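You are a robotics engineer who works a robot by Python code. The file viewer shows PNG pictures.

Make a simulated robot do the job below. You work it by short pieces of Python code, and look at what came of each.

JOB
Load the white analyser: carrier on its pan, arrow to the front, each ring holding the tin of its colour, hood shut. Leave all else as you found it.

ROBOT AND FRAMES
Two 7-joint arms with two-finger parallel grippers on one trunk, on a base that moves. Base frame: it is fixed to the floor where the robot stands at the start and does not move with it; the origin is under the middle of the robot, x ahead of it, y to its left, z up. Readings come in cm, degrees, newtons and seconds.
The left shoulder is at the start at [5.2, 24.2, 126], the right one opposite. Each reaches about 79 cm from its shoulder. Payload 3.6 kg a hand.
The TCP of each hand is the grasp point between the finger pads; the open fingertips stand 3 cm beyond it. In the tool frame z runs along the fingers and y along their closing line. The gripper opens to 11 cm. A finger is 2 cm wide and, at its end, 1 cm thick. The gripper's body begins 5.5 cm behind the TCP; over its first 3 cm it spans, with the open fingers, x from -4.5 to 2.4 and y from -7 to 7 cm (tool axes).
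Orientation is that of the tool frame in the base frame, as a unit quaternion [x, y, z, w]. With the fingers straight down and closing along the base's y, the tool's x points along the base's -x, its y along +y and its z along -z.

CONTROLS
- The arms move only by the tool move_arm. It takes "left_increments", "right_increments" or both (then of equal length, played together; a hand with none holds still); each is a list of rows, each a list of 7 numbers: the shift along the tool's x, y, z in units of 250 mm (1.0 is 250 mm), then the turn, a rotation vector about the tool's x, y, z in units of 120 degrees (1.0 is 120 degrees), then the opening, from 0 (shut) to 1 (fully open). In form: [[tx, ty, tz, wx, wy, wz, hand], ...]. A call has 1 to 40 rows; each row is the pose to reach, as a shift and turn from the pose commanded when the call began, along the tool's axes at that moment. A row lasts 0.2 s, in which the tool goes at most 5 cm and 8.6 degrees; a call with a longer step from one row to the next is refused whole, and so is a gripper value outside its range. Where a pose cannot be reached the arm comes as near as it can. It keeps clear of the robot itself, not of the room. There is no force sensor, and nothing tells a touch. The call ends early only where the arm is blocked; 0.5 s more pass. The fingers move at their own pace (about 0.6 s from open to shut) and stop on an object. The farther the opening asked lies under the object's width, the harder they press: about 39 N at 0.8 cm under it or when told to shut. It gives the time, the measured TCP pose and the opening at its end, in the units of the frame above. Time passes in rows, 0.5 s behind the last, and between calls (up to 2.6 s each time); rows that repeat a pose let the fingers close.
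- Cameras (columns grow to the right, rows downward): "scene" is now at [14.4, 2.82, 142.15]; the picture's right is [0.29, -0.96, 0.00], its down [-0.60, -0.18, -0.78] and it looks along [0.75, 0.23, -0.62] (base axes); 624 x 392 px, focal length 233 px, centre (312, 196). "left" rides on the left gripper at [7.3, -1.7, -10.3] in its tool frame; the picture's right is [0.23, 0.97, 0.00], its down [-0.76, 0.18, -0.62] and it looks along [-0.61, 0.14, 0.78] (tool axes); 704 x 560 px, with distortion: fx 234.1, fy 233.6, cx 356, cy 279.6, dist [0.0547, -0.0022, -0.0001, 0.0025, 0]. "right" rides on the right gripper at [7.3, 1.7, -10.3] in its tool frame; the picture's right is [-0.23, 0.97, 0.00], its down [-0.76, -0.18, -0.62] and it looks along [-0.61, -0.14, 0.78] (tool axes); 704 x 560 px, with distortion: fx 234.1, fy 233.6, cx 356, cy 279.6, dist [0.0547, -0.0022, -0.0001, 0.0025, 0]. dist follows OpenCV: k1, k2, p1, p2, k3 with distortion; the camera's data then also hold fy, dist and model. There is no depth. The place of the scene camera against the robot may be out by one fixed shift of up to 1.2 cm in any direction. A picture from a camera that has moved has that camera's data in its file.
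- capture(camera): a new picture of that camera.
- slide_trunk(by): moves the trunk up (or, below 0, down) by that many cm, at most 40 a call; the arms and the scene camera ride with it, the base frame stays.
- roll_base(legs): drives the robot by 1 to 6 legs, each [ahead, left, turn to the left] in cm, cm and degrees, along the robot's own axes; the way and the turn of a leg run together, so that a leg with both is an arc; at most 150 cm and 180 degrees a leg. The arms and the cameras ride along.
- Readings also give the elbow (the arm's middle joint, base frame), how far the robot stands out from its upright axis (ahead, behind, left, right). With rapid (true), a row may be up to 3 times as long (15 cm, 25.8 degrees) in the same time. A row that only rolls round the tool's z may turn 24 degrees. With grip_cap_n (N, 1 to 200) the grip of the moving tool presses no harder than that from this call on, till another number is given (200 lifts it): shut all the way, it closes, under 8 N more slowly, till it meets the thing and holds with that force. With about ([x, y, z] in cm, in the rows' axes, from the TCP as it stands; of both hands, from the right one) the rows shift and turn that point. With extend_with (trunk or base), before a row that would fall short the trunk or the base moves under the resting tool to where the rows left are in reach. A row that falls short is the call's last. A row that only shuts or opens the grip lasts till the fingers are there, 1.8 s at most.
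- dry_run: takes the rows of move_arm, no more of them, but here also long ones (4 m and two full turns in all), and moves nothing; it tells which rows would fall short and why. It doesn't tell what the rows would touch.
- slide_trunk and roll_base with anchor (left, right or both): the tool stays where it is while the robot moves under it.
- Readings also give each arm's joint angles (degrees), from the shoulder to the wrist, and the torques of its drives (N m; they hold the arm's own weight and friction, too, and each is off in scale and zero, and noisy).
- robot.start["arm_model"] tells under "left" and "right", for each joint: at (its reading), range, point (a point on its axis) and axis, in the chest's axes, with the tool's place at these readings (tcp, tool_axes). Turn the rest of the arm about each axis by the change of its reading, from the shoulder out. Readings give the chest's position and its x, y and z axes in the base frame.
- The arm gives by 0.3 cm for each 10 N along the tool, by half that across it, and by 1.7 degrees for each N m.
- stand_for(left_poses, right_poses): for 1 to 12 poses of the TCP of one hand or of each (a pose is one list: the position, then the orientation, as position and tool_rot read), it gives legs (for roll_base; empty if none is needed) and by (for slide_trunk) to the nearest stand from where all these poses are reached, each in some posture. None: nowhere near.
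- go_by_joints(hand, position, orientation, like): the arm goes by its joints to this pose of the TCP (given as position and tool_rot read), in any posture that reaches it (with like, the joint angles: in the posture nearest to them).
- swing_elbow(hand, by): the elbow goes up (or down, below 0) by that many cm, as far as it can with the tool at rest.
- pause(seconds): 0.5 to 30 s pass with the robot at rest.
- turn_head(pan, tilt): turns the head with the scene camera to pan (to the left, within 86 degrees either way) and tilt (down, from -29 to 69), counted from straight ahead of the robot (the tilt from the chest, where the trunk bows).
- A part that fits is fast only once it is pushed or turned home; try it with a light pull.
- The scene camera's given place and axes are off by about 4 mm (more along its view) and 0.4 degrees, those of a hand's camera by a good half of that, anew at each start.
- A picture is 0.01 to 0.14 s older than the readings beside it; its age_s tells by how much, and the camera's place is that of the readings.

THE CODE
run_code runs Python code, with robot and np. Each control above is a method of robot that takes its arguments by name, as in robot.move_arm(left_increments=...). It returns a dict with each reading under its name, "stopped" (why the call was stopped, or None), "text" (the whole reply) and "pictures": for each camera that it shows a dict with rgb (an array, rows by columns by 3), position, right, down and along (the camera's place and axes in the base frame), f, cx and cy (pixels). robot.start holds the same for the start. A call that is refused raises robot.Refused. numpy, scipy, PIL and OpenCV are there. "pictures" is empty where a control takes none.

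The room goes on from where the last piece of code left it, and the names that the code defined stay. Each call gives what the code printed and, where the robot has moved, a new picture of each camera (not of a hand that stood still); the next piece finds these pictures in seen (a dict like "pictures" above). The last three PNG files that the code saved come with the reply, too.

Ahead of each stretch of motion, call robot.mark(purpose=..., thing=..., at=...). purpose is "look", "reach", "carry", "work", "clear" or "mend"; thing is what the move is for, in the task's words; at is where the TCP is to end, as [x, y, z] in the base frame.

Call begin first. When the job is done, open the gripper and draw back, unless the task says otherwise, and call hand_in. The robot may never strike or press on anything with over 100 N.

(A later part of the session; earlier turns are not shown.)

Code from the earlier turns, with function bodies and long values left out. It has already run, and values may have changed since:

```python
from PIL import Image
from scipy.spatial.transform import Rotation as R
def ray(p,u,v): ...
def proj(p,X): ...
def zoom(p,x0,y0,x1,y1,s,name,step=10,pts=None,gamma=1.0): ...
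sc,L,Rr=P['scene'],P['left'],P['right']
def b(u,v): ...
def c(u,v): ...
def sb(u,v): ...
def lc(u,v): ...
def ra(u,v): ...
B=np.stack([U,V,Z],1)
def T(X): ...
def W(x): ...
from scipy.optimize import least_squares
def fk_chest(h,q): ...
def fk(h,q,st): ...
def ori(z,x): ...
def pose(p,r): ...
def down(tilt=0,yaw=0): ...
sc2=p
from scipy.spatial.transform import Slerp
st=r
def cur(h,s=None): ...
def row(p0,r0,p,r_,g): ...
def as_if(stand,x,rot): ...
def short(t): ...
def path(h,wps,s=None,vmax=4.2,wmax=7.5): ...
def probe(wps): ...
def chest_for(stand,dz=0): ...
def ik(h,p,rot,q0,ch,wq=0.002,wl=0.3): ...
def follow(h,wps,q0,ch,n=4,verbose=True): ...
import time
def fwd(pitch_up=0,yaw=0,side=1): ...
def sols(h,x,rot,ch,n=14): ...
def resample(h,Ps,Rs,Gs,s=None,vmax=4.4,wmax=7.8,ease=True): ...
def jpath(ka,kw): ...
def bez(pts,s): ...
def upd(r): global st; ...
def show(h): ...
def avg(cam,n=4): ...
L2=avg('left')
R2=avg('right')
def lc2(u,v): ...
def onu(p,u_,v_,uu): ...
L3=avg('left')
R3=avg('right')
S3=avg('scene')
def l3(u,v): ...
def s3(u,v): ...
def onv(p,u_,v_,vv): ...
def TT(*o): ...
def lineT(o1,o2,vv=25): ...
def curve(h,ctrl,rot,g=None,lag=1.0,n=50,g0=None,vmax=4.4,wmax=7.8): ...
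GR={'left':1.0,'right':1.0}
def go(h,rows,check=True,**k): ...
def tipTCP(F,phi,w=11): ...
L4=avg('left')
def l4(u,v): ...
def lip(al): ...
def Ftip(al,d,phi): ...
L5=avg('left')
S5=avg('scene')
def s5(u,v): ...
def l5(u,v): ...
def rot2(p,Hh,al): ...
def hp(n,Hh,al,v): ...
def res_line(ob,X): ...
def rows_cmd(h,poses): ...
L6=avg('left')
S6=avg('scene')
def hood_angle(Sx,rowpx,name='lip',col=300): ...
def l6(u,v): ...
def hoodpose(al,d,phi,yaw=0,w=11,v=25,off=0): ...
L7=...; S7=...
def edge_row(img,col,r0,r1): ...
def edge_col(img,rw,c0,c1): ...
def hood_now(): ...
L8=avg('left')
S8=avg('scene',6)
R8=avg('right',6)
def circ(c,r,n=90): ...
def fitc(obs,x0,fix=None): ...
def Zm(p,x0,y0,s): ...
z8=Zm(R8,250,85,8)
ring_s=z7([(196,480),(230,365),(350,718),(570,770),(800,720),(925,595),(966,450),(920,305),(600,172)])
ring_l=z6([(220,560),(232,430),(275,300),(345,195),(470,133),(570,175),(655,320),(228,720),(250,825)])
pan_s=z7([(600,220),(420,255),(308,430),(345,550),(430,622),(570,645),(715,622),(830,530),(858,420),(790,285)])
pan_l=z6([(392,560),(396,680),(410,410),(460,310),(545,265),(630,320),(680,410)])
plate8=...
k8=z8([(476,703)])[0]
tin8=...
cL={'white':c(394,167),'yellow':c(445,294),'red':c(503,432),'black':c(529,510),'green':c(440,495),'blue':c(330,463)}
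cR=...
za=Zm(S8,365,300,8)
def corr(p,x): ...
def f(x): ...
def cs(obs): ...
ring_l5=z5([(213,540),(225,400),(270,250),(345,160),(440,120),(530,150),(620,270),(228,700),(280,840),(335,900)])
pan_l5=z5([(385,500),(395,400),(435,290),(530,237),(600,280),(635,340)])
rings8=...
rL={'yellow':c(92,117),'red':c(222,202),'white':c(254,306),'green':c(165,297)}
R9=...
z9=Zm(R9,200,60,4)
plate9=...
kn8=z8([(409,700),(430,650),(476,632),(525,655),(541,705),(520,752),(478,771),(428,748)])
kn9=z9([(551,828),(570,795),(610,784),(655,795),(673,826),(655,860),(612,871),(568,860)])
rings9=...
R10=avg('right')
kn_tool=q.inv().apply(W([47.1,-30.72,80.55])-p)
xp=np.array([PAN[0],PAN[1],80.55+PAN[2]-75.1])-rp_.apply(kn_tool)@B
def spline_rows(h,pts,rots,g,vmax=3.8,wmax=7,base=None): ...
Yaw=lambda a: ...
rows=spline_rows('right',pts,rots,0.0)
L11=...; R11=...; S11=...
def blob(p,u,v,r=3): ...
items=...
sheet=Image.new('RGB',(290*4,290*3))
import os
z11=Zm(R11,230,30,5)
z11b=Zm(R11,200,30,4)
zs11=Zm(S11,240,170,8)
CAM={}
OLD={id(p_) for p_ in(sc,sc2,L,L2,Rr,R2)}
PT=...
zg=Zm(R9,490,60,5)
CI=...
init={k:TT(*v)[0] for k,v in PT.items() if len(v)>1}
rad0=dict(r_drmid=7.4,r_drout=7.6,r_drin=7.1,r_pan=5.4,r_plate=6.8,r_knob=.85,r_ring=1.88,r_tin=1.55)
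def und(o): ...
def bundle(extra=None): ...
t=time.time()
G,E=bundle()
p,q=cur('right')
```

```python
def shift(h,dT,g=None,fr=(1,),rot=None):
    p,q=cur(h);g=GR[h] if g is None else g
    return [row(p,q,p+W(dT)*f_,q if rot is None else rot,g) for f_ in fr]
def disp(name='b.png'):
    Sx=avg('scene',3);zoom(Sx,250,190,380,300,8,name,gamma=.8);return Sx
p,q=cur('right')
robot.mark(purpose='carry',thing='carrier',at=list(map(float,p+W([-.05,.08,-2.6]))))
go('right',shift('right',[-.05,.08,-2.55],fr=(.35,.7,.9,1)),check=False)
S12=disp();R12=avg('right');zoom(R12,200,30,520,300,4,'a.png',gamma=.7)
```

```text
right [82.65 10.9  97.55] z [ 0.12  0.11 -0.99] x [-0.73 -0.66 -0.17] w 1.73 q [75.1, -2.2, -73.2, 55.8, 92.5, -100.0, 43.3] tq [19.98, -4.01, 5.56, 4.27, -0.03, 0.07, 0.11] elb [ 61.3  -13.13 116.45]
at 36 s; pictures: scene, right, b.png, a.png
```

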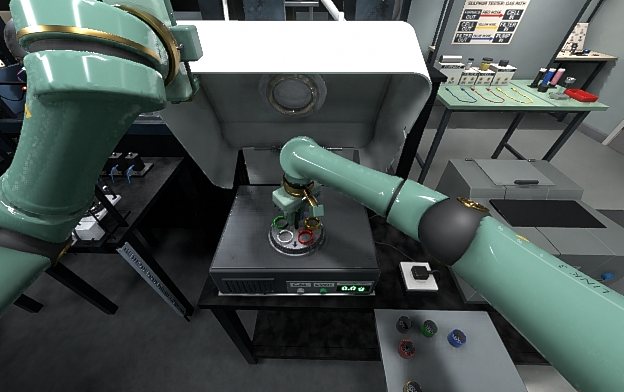

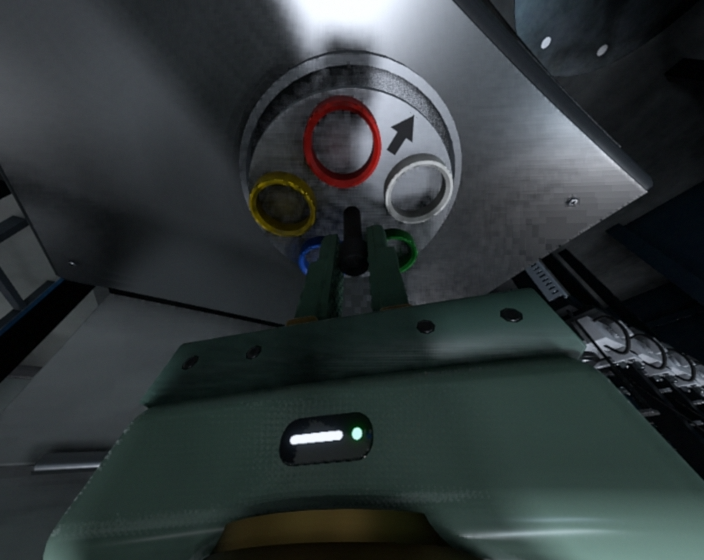

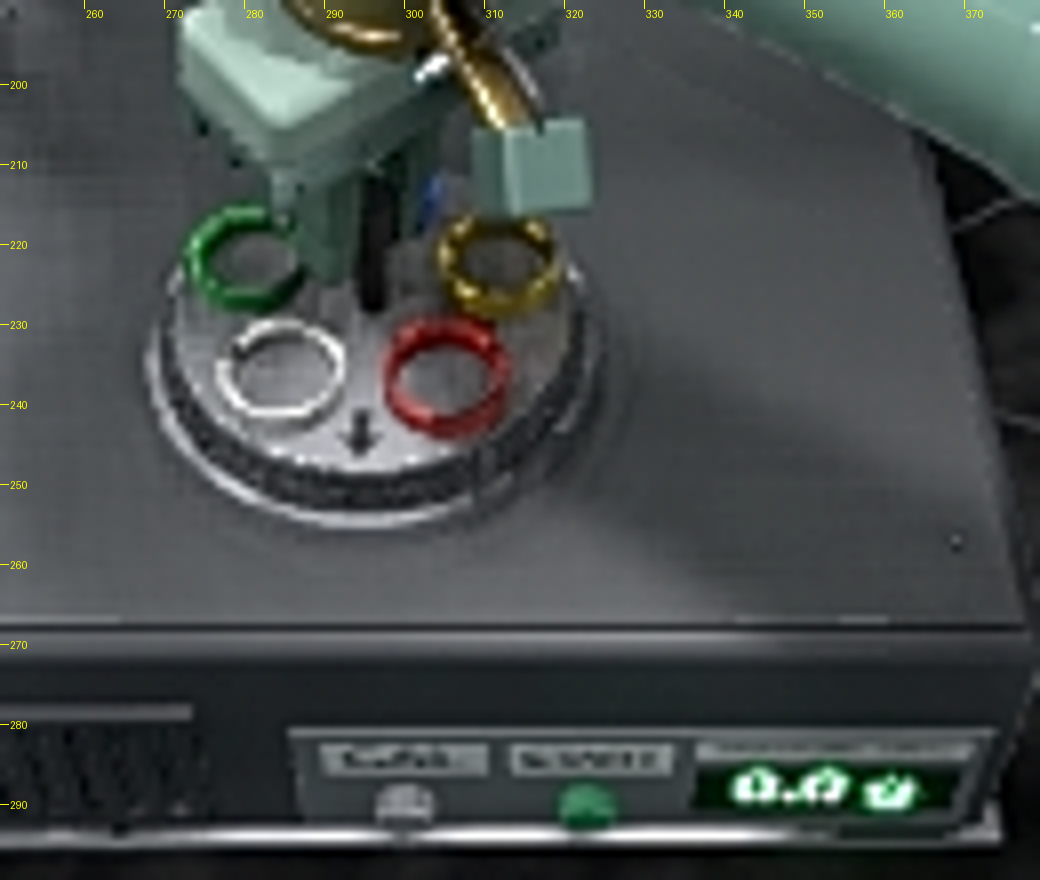

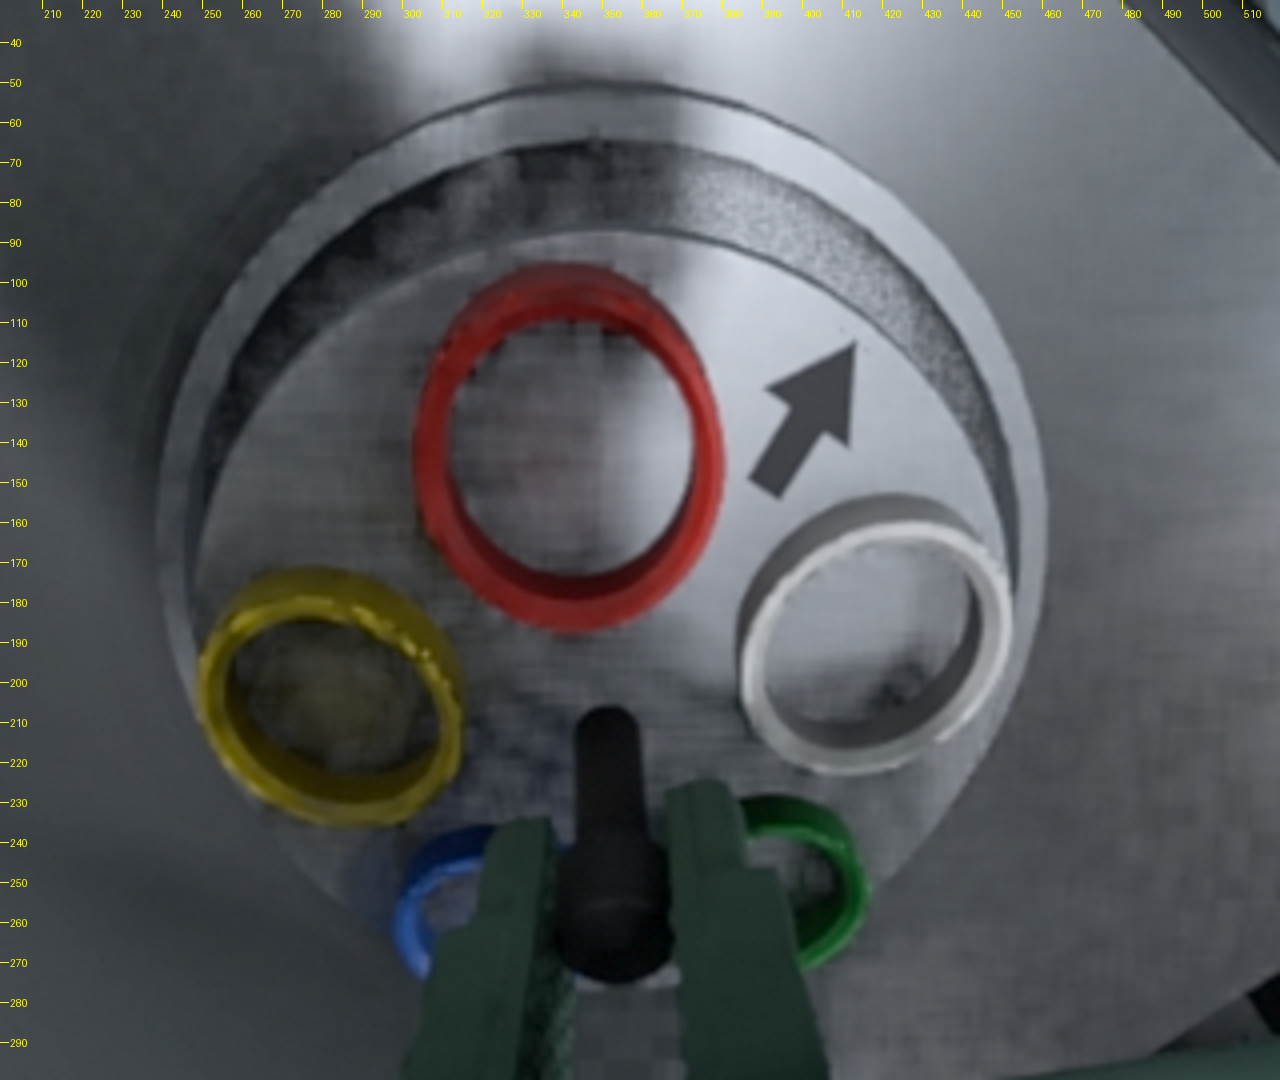

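```python
z12=Zm(R12,200,30,4);CAM[id(R12)]='right';CAM[id(S12)]='scene'
o12=z12([(600,83),(750,108),(880,182),(980,295),(1035,430),(1046,520),(1020,660),(440,115),(310,195),(215,320),(165,450),(158,550),(180,670)])
i12=z12([(600,141),(740,165),(860,232),(955,335),(1008,450),(1018,540),(440,178),(320,255),(235,360),(193,470),(186,570)])
p12=z12([(615,232),(760,252),(870,312),(960,410),(1005,520),(450,256),(330,325),(245,420),(202,530),(960,780),(925,835),(300,880)])
CI['dr_out']=(CI['dr_out'][0]+o12,'dr','r_drout');CI['dr_in']=(CI['dr_in'][0]+i12,'dr','r_drin')
CI['plate12']=(p12,'plate12','r_plate');init['plate12']=[82.8,10.8,91.85]
G,E=bundle(lambda g:[(g('plate12')-g('plate11')-np.array([-.01,.13,-2.37]))/.06])
for k in('dr','pan','plate12','r_plate','r_drout','r_drin','tFL','plate'): print(k,G[k])
def cr(obs,cam='right'): return [(corr(p,E[cam]),u,v) for p,u,v in obs]
print(fitc(cr(CI['dr_out'][0]),[82,10,90,7.7]),fitc(cr(p12),[82,10,92,6.8],{3:6.83}))
```

```text
{'scene': [0.41, -0.09, -0.0, -0.58, 0.2, 0.12], 'left': [-0.25, -0.08, -0.13, 0.07, 0.02, 0.05], 'right': [-0.2, -0.09, -0.1, -0.12, 0.25, 0.22]} [ 0.04 -0.25  0.07] rms 0.9
dr [82.78 10.76 90.  ]
pan [82.82 10.78 90.6 ]
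plate12 [82.8  10.7  91.79]
r_plate 6.83
r_drout 7.8
r_drin 7.33
tFL [ 40.89 -10.27  74.68]
plate [ 47.01 -30.79  75.74]
(array([81.97, 10.27, 91.71,  6.99]), 0.041) (array([82.83, 10.65, 91.73,  6.83]), 0.064)
at 36 s; pictures: none, as the robot has not moved
```

```python
go('right',shift('right',[0,.03,-.4],fr=(.6,1)),check=False)
S13=disp();R13=avg('right');zoom(R13,200,30,520,300,4,'a.png',gamma=.7)
```

```text
right [82.55 10.91 97.32] z [ 0.12  0.11 -0.99] x [-0.73 -0.66 -0.17] w 1.73 q [74.9, -2.3, -73.3, 55.8, 92.1, -99.7, 43.2] tq [19.36, -4.57, 5.45, 4.25, -0.04, 0.12, 0.13] elb [ 61.59 -12.85 116.12]
at 37 s; pictures: scene, b.png, a.png
```

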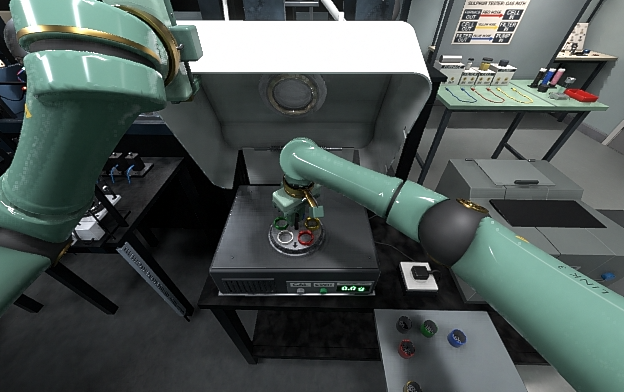

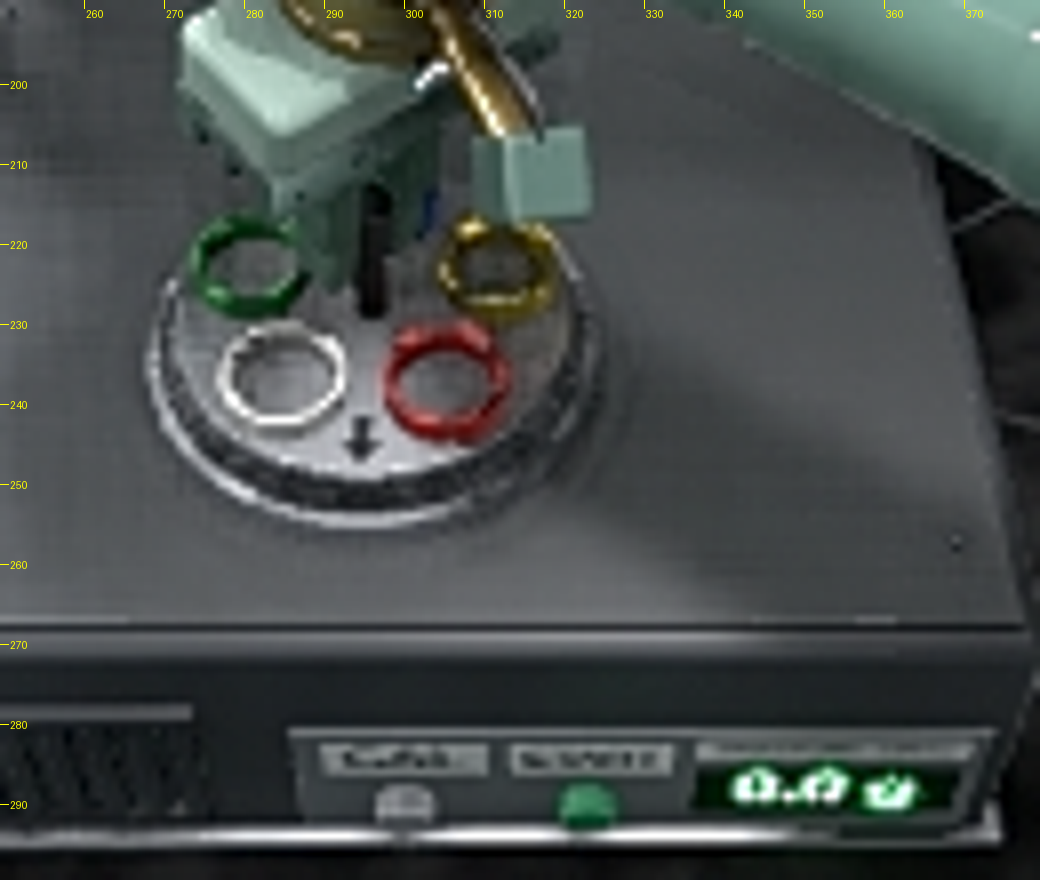

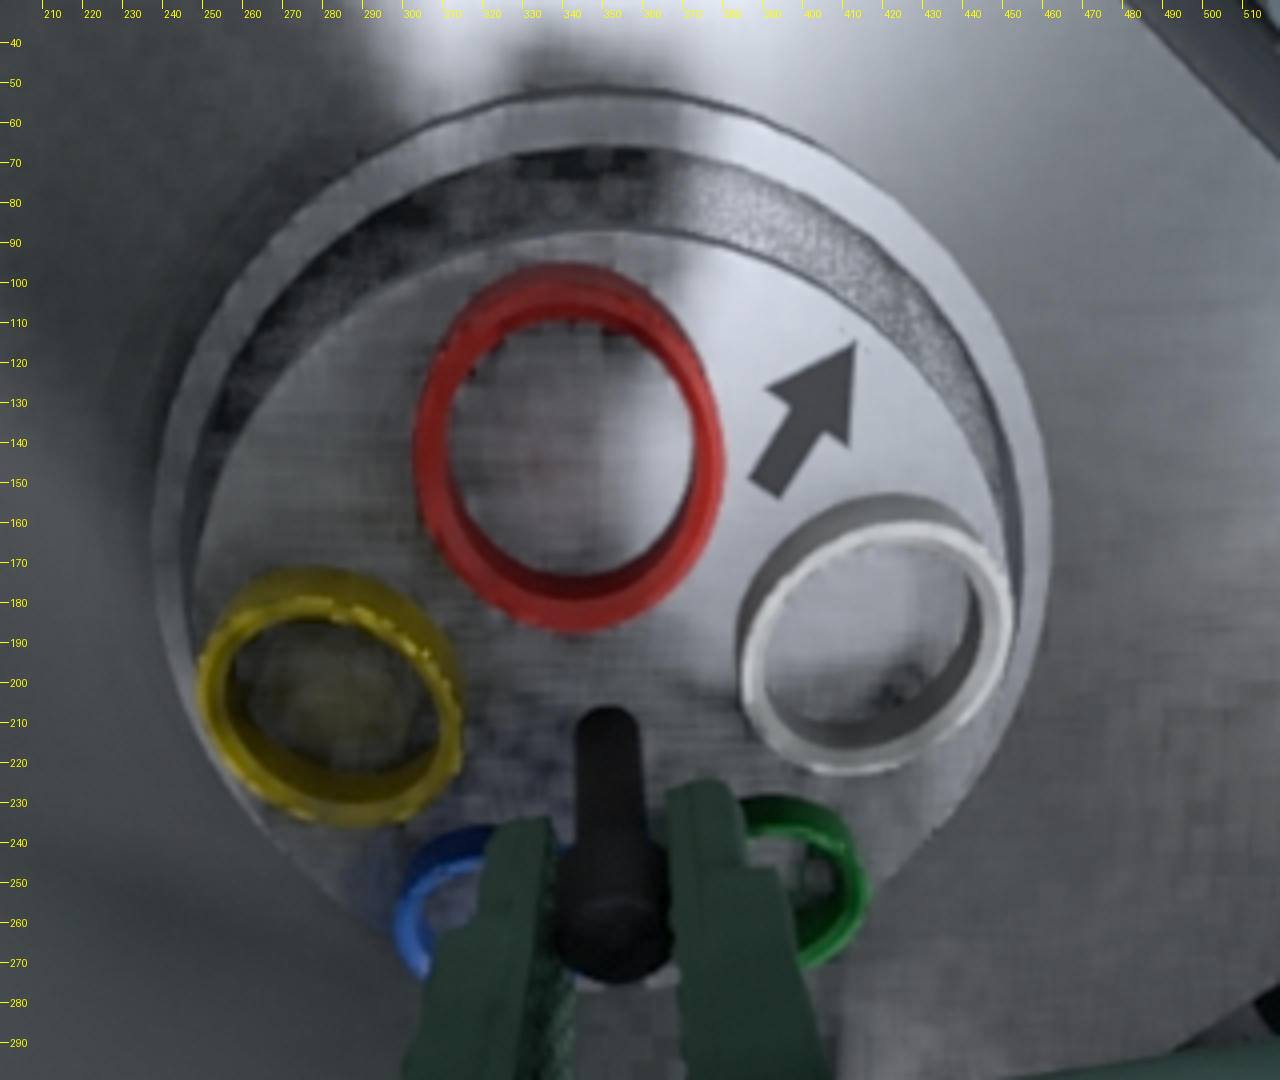

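```python
go('right',shift('right',[0.03,0,-.32],fr=(.6,1)),check=False)
S14=disp();R14=avg('right');zoom(R14,200,30,520,300,4,'a.png',gamma=.7)
```

```text
right [82.6  10.89 96.92] z [ 0.12  0.11 -0.99] x [-0.73 -0.66 -0.17] w 1.73 q [74.5, -2.2, -73.3, 55.5, 91.7, -99.0, 42.7] tq [19.14, -3.52, 5.74, 4.06, -0.13, 0.03, 0.11] elb [ 61.17 -13.3  116.05]
at 37 s; pictures: scene, right, b.png, a.png
```

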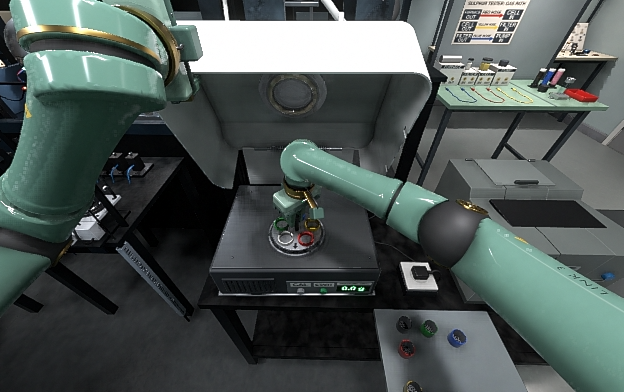

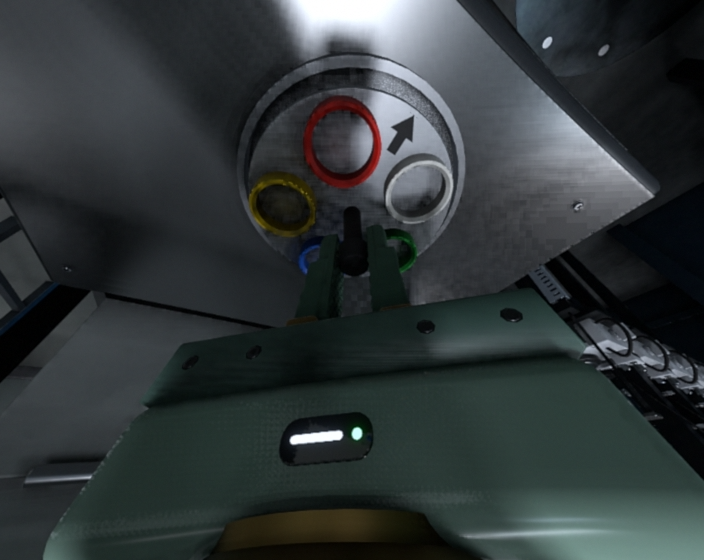

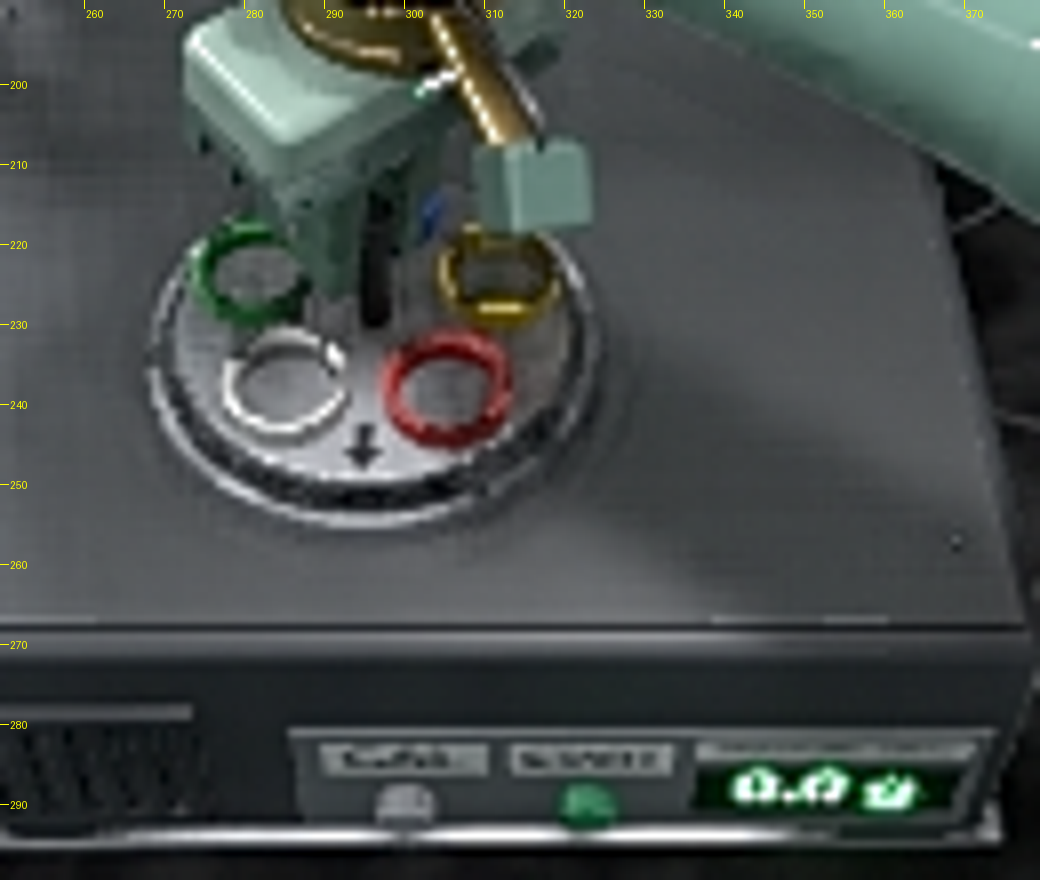

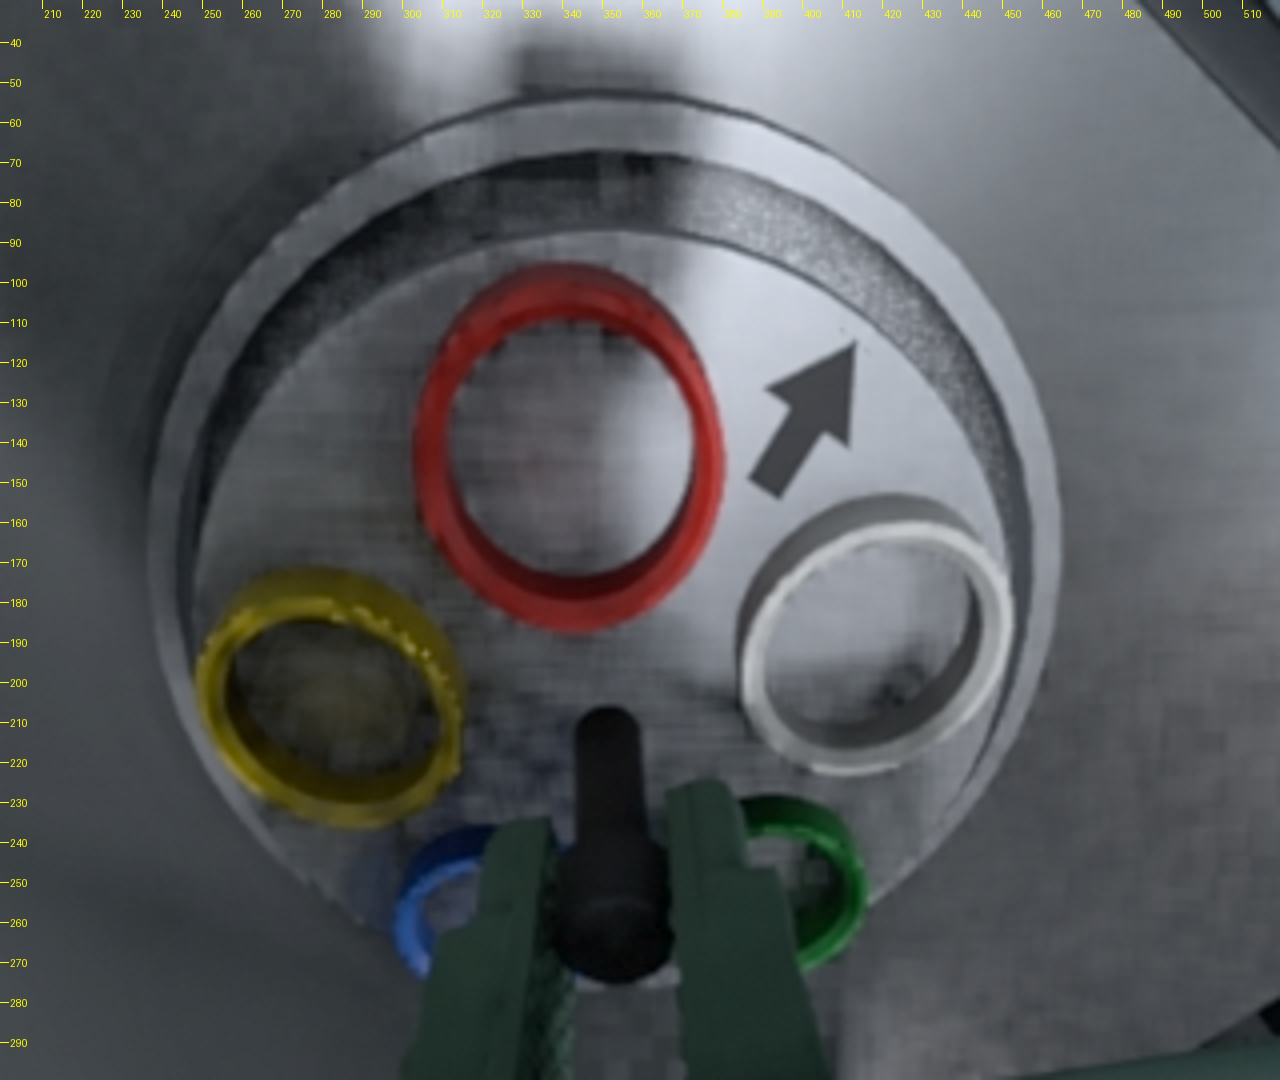

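```python
go('right',shift('right',[0.0,0,-.3],fr=(.6,1)),check=False)
S15=disp();R15=avg('right');zoom(R15,200,30,520,300,4,'a.png',gamma=.7)
```

```text
right [82.58 10.89 96.9 ] z [ 0.12  0.11 -0.99] x [-0.73 -0.66 -0.17] w 1.73 q [74.5, -2.5, -73.3, 55.1, 91.5, -98.9, 42.4] tq [16.42, -3.95, 4.08, 3.3, 0.1, 0.09, 0.08] elb [ 61.24 -12.98 116.04]
at 38 s; pictures: scene, b.png, a.png
```

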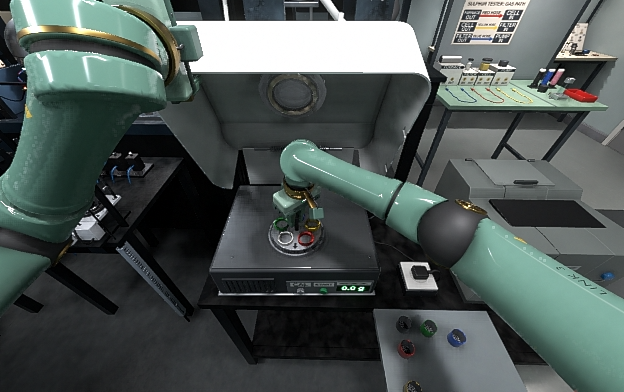

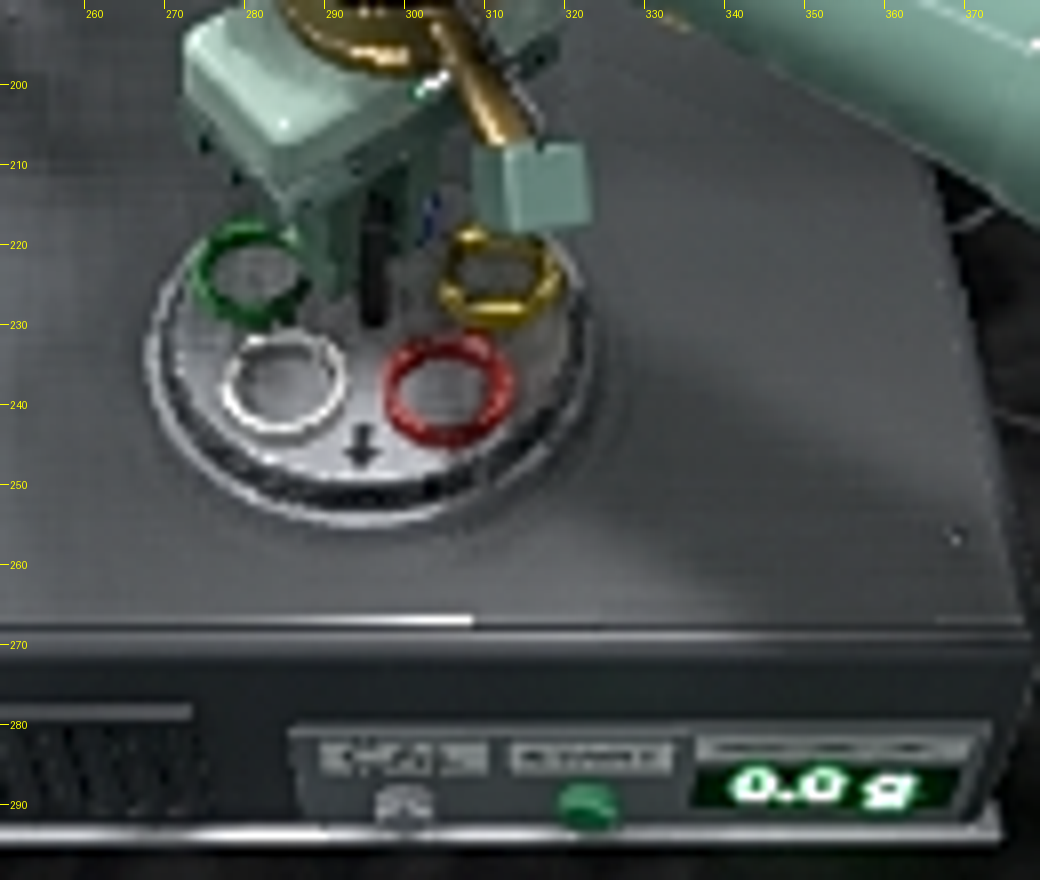

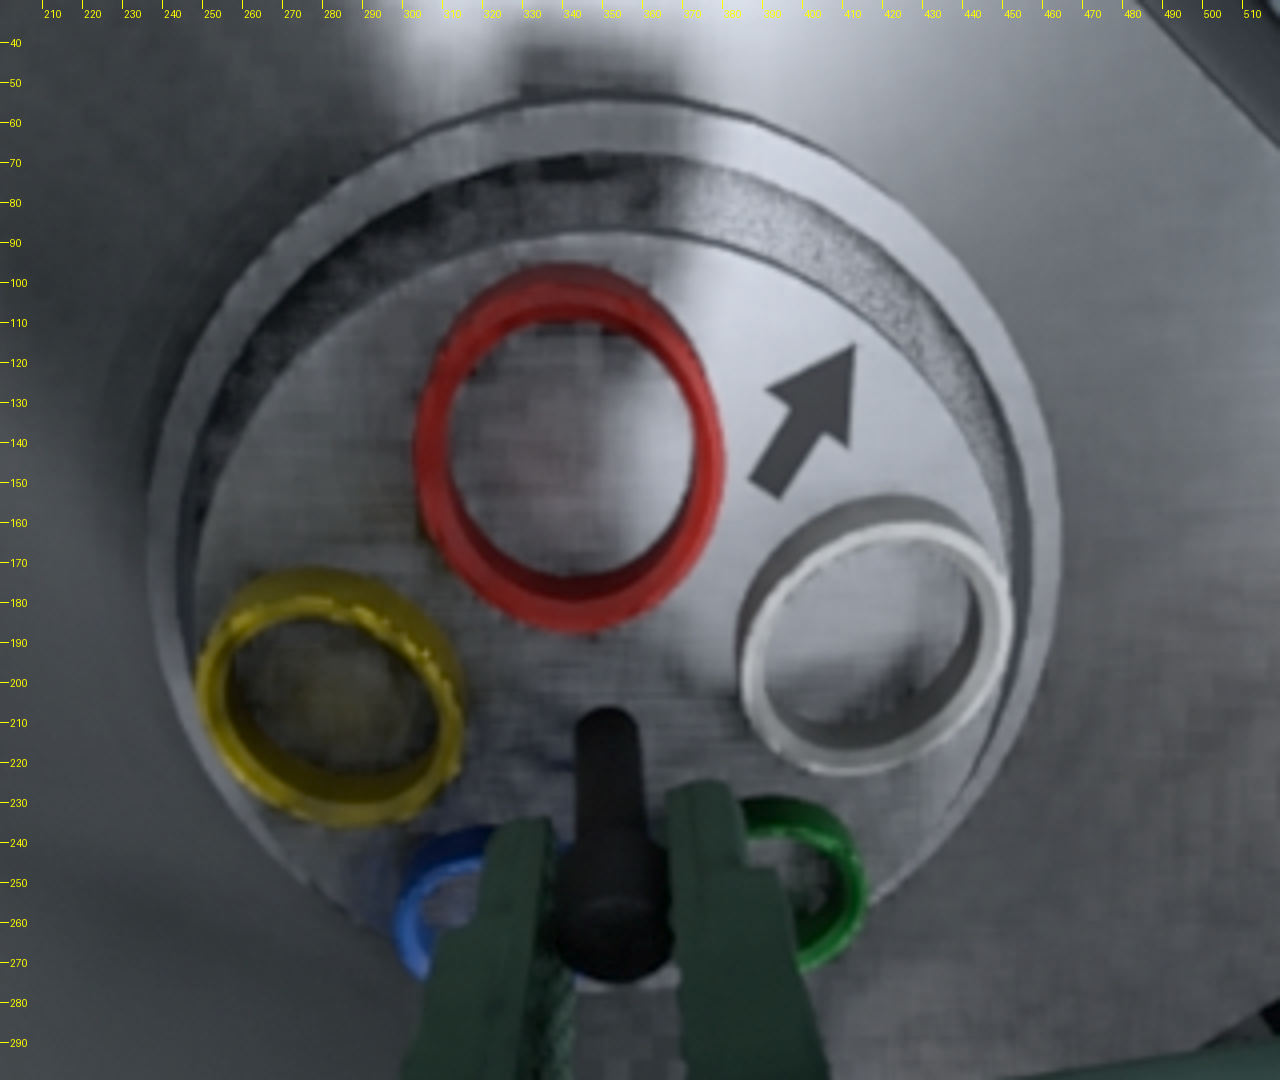

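```python
p,q=cur('right')
robot.mark(purpose='clear',thing='carrier',at=list(map(float,p)))
go('right',shift('right',[0,0,.2],g=0.42),check=False)
R16=avg('right',6);S16=disp();zoom(R16,220,40,480,300,5,'a.png',gamma=.7)
```

```text
right [82.58 10.96 96.63] z [ 0.12  0.11 -0.99] x [-0.73 -0.66 -0.17] w 4.61 q [74.4, -2.5, -73.3, 55.1, 91.4, -98.8, 42.4] tq [18.52, -3.62, 4.93, 4.01, -0.05, 0.09, 0.11] elb [ 61.34 -13.02 115.69]
at 39 s; pictures: scene, right, b.png, a.png
```

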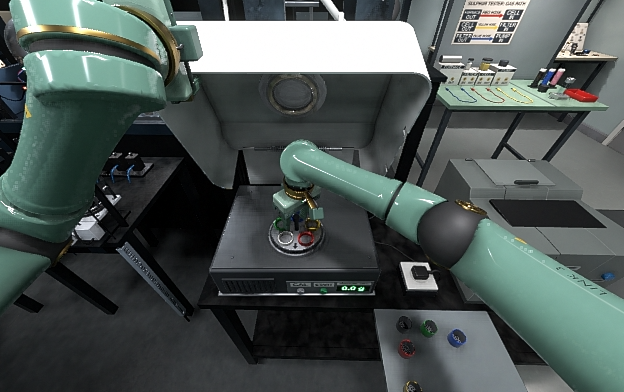

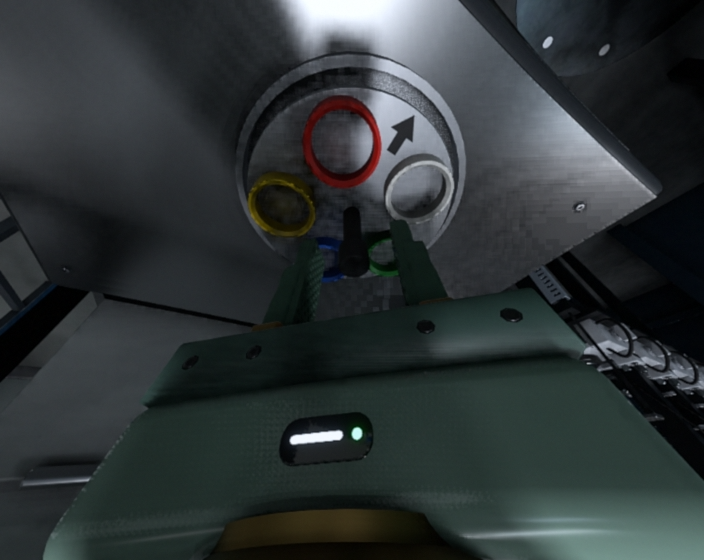

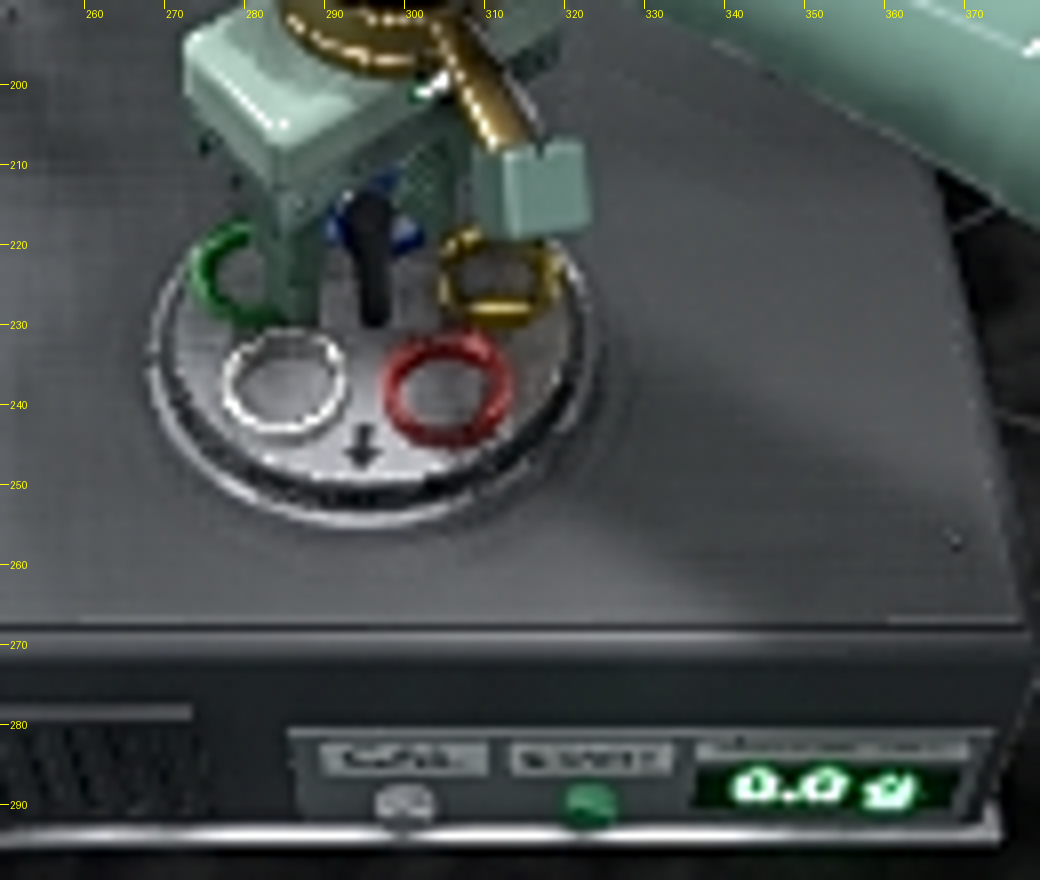

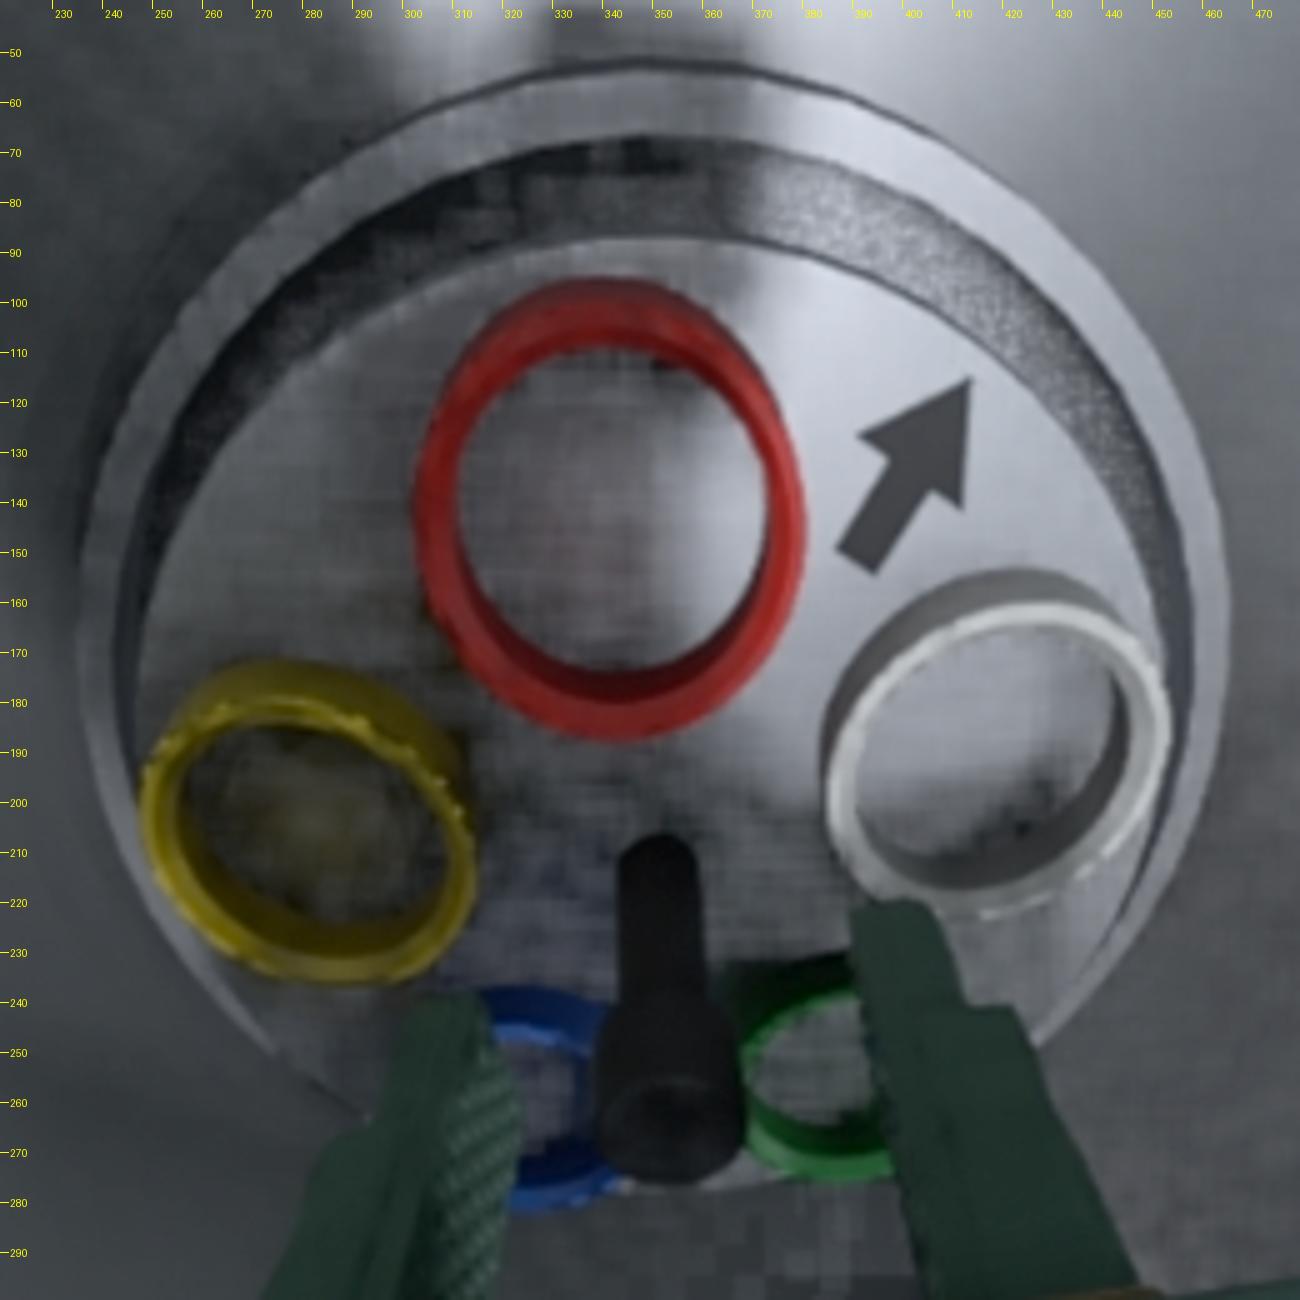

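```python
TRAY=74.85;TINH=3.25
CC=np.array([82.8,10.72,91.1]);ANG=dict(blue=0,green=72,white=144,red=216,yellow=288)
RING={n:CC+4.47*np.array([np.cos(np.radians(a)),np.sin(np.radians(a)),0]) for n,a in ANG.items()}
def grasp_tcp(xy,zb,rot):
    "TCP so that the tin's axis, 2.4 cm above its bottom, lies 2.15 cm beyond the TCP"
    return np.array([xy[0],xy[1],zb+2.45])-2.15*(rot.apply([0,0,1])@B)
PLAN=dict(blue=(12,-10,30),green=(12,0,45),yellow=(0,20,80),white=(0,0,0),red=(0,0,30))
for n,(tl,y0,y1) in PLAN.items():
    print(n);xg=grasp_tcp(G['tin_'+n],TRAY,down(tl,y0));xp=grasp_tcp(RING[n],CC[2],down(tl,y1))
    follow('right',[('via',[63,-8,100],down(tl,(y0+y1)/2)),('above',xg+[1,0,6],down(tl,y0)),('grasp',xg,down(tl,y0)),('via',[63,-8,100],down(tl,(y0+y1)/2)),('place',xp,down(tl,y1))],st['right_joint angles'],st)
```

```text
blue
  via      [  79.   45.  -89.  133.   96. -106.  111.] err 0.0/0.0 elbow [ 55. -37. 119.]
  above    [ 52.  76. -88. 120.  64. -67.  87.] err 0.0/0.0 elbow [ 40. -47. 119.]
  grasp    [ 41.  70. -85. 112.  54. -61.  87.] err 0.0/0.0 elbow [ 40. -46. 115.]
  via      [  76.   45.  -86.  133.   97. -109.  111.] err 0.0/0.0 elbow [ 55. -37. 118.]
  place    [ 80.  -9. -82.  36.  94. -86.  40.] err 0.0/0.0 elbow [ 61. -10. 118.]
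green
  via      [  77.   47.  -86.  133.   96. -104.   96.] err 0.0/0.0 elbow [ 54. -38. 119.]
  above    [ 52.  66. -86. 120.  66. -75.  85.] err 0.0/0.0 elbow [ 43. -45. 116.]
  grasp    [ 42.  62. -83. 112.  56. -68.  83.] err 0.0/0.0 elbow [ 43. -43. 112.]
  via      [  74.   47.  -83.  133.   96. -106.   96.] err 0.0/0.0 elbow [ 54. -38. 118.]
  place    [ 79. -11. -83.  40.  96. -86.  31.] err 0.0/0.0 elbow [ 61.  -9. 118.]
yellow
  via      [  83.   42.  -90.  124.  112. -107.   66.] err 0.0/0.0 elbow [ 56. -36. 121.]
  above    [ 49.  59. -93. 134.  70. -93.  90.] err 0.0/0.0 elbow [ 45. -42. 112.]
  grasp    [ 37.  55. -88. 125.  60. -88.  83.] err 0.0/0.0 elbow [ 42. -41. 109.]
  via      [  79.   42.  -87.  124.  112. -110.   67.] err 0.0/0.0 elbow [ 56. -36. 119.]
  place    [  80.   -5.  -82.   39.  105. -101.   -5.] err 0.0/0.0 elbow [ 62. -11. 118.]
white
  via      [  85.   42.  -93.  124.  111. -104.  115.] err 0.0/0.0 elbow [ 56. -36. 122.]
  above    [ 42.  59. -96. 142.  62. -98. 118.] err 0.0/0.0 elbow [ 43. -43. 111.]
  grasp    [ 26.  56. -87. 131.  52. -92. 110.] err 0.0/0.0 elbow [ 39. -42. 108.]
  via      [  79.   42.  -86.  124.  112. -111.  117.] err 0.0/0.0 elbow [ 56. -36. 119.]
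  place    [  80.  -10.  -87.   46.  107. -101.   88.] err 0.0/0.0 elbow [ 61.  -9. 118.]
red
  via      [  84.   42.  -92.  124.  111. -105.  101.] err 0.0/0.0 elbow [ 56. -36. 121.]
  above    [ 57.  56. -91. 122.  80. -89.  98.] err 0.0/0.0 elbow [ 48. -41. 114.]
  grasp    [ 45.  52. -86. 114.  70. -84.  93.] err 0.0/0.0 elbow [ 46. -40. 110.]
  via      [  81.   42.  -88.  124.  112. -109.  102.] err 0.0/0.0 elbow [ 56. -36. 120.]
  place    [  79.    1.  -85.   60.  106. -104.   61.] err 0.0/0.0 elbow [ 62. -15. 118.]
at 39 s; pictures: none, as the robot has not moved
```

```python
def to_tin(n,xy=None,g=0.43,mid=None):
    tl,y0,y1=PLAN[n];rot=down(tl,y0);xg=grasp_tcp(G['tin_'+n] if xy is None else xy,TRAY,rot)
    p,q=cur('right');x0=T(p);sl=Slerp([0,1],R.concatenate([q,rot]))
    up=max(x0[2]+3.2,100.3)
    pts=[[x0[0],x0[1],up],[x0[0]*.6+xg[0]*.4+1,x0[1]*.6+xg[1]*.4,up+1.2]]+(mid or [[max(xg[0]+3,59),xg[1]+4,93]])+[xg+[0,0,4.2],xg]
    fr=[0,.4]+list(np.linspace(.4,1,len(pts)-2)[1:])+[1]
    rows=spline_rows('right',pts,[sl(f_) for f_ in fr],[GR['right']]+[g]*(len(pts)-1),vmax=4.2)
    robot.mark(purpose='reach',thing=n+' tin',at=list(map(float,W(xg))))
    return go('right',rows),xg
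def cp(cam,n=4):
    p=avg(cam,n);CAM[id(p)]=cam;KEEP.append(p);return p
KEEP=[]
r_,xg=to_tin('blue')
if r_:
    Rb=cp('right');c_=G['tin_blue']
    zoom(Rb,280,160,430,310,8,'a.png',gamma=.6,pts=proj(corr(Rb,E['right']),list(circ([c_[0],c_[1],TRAY+TINH],1.55,30))+list(circ([c_[0],c_[1],TRAY],1.6,30))))
    Sb=cp('scene',6);zoom(Sb,255,200,340,265,14,'b.png',step=5,gamma=0.7)
```

```text
right [ 59.55 -29.31  79.81] z [ 0.21 -0.03 -0.98] x [-0.96  0.17 -0.21] w 4.61 q [35.0, 70.3, -77.2, 112.5, 55.3, -62.5, 85.1] tq [6.8, 6.09, 4.83, 3.7, -0.23, -0.04, 0.16] elb [ 38.9  -45.63 114.86]
at 42 s; pictures: scene, right, a.png, b.png
```

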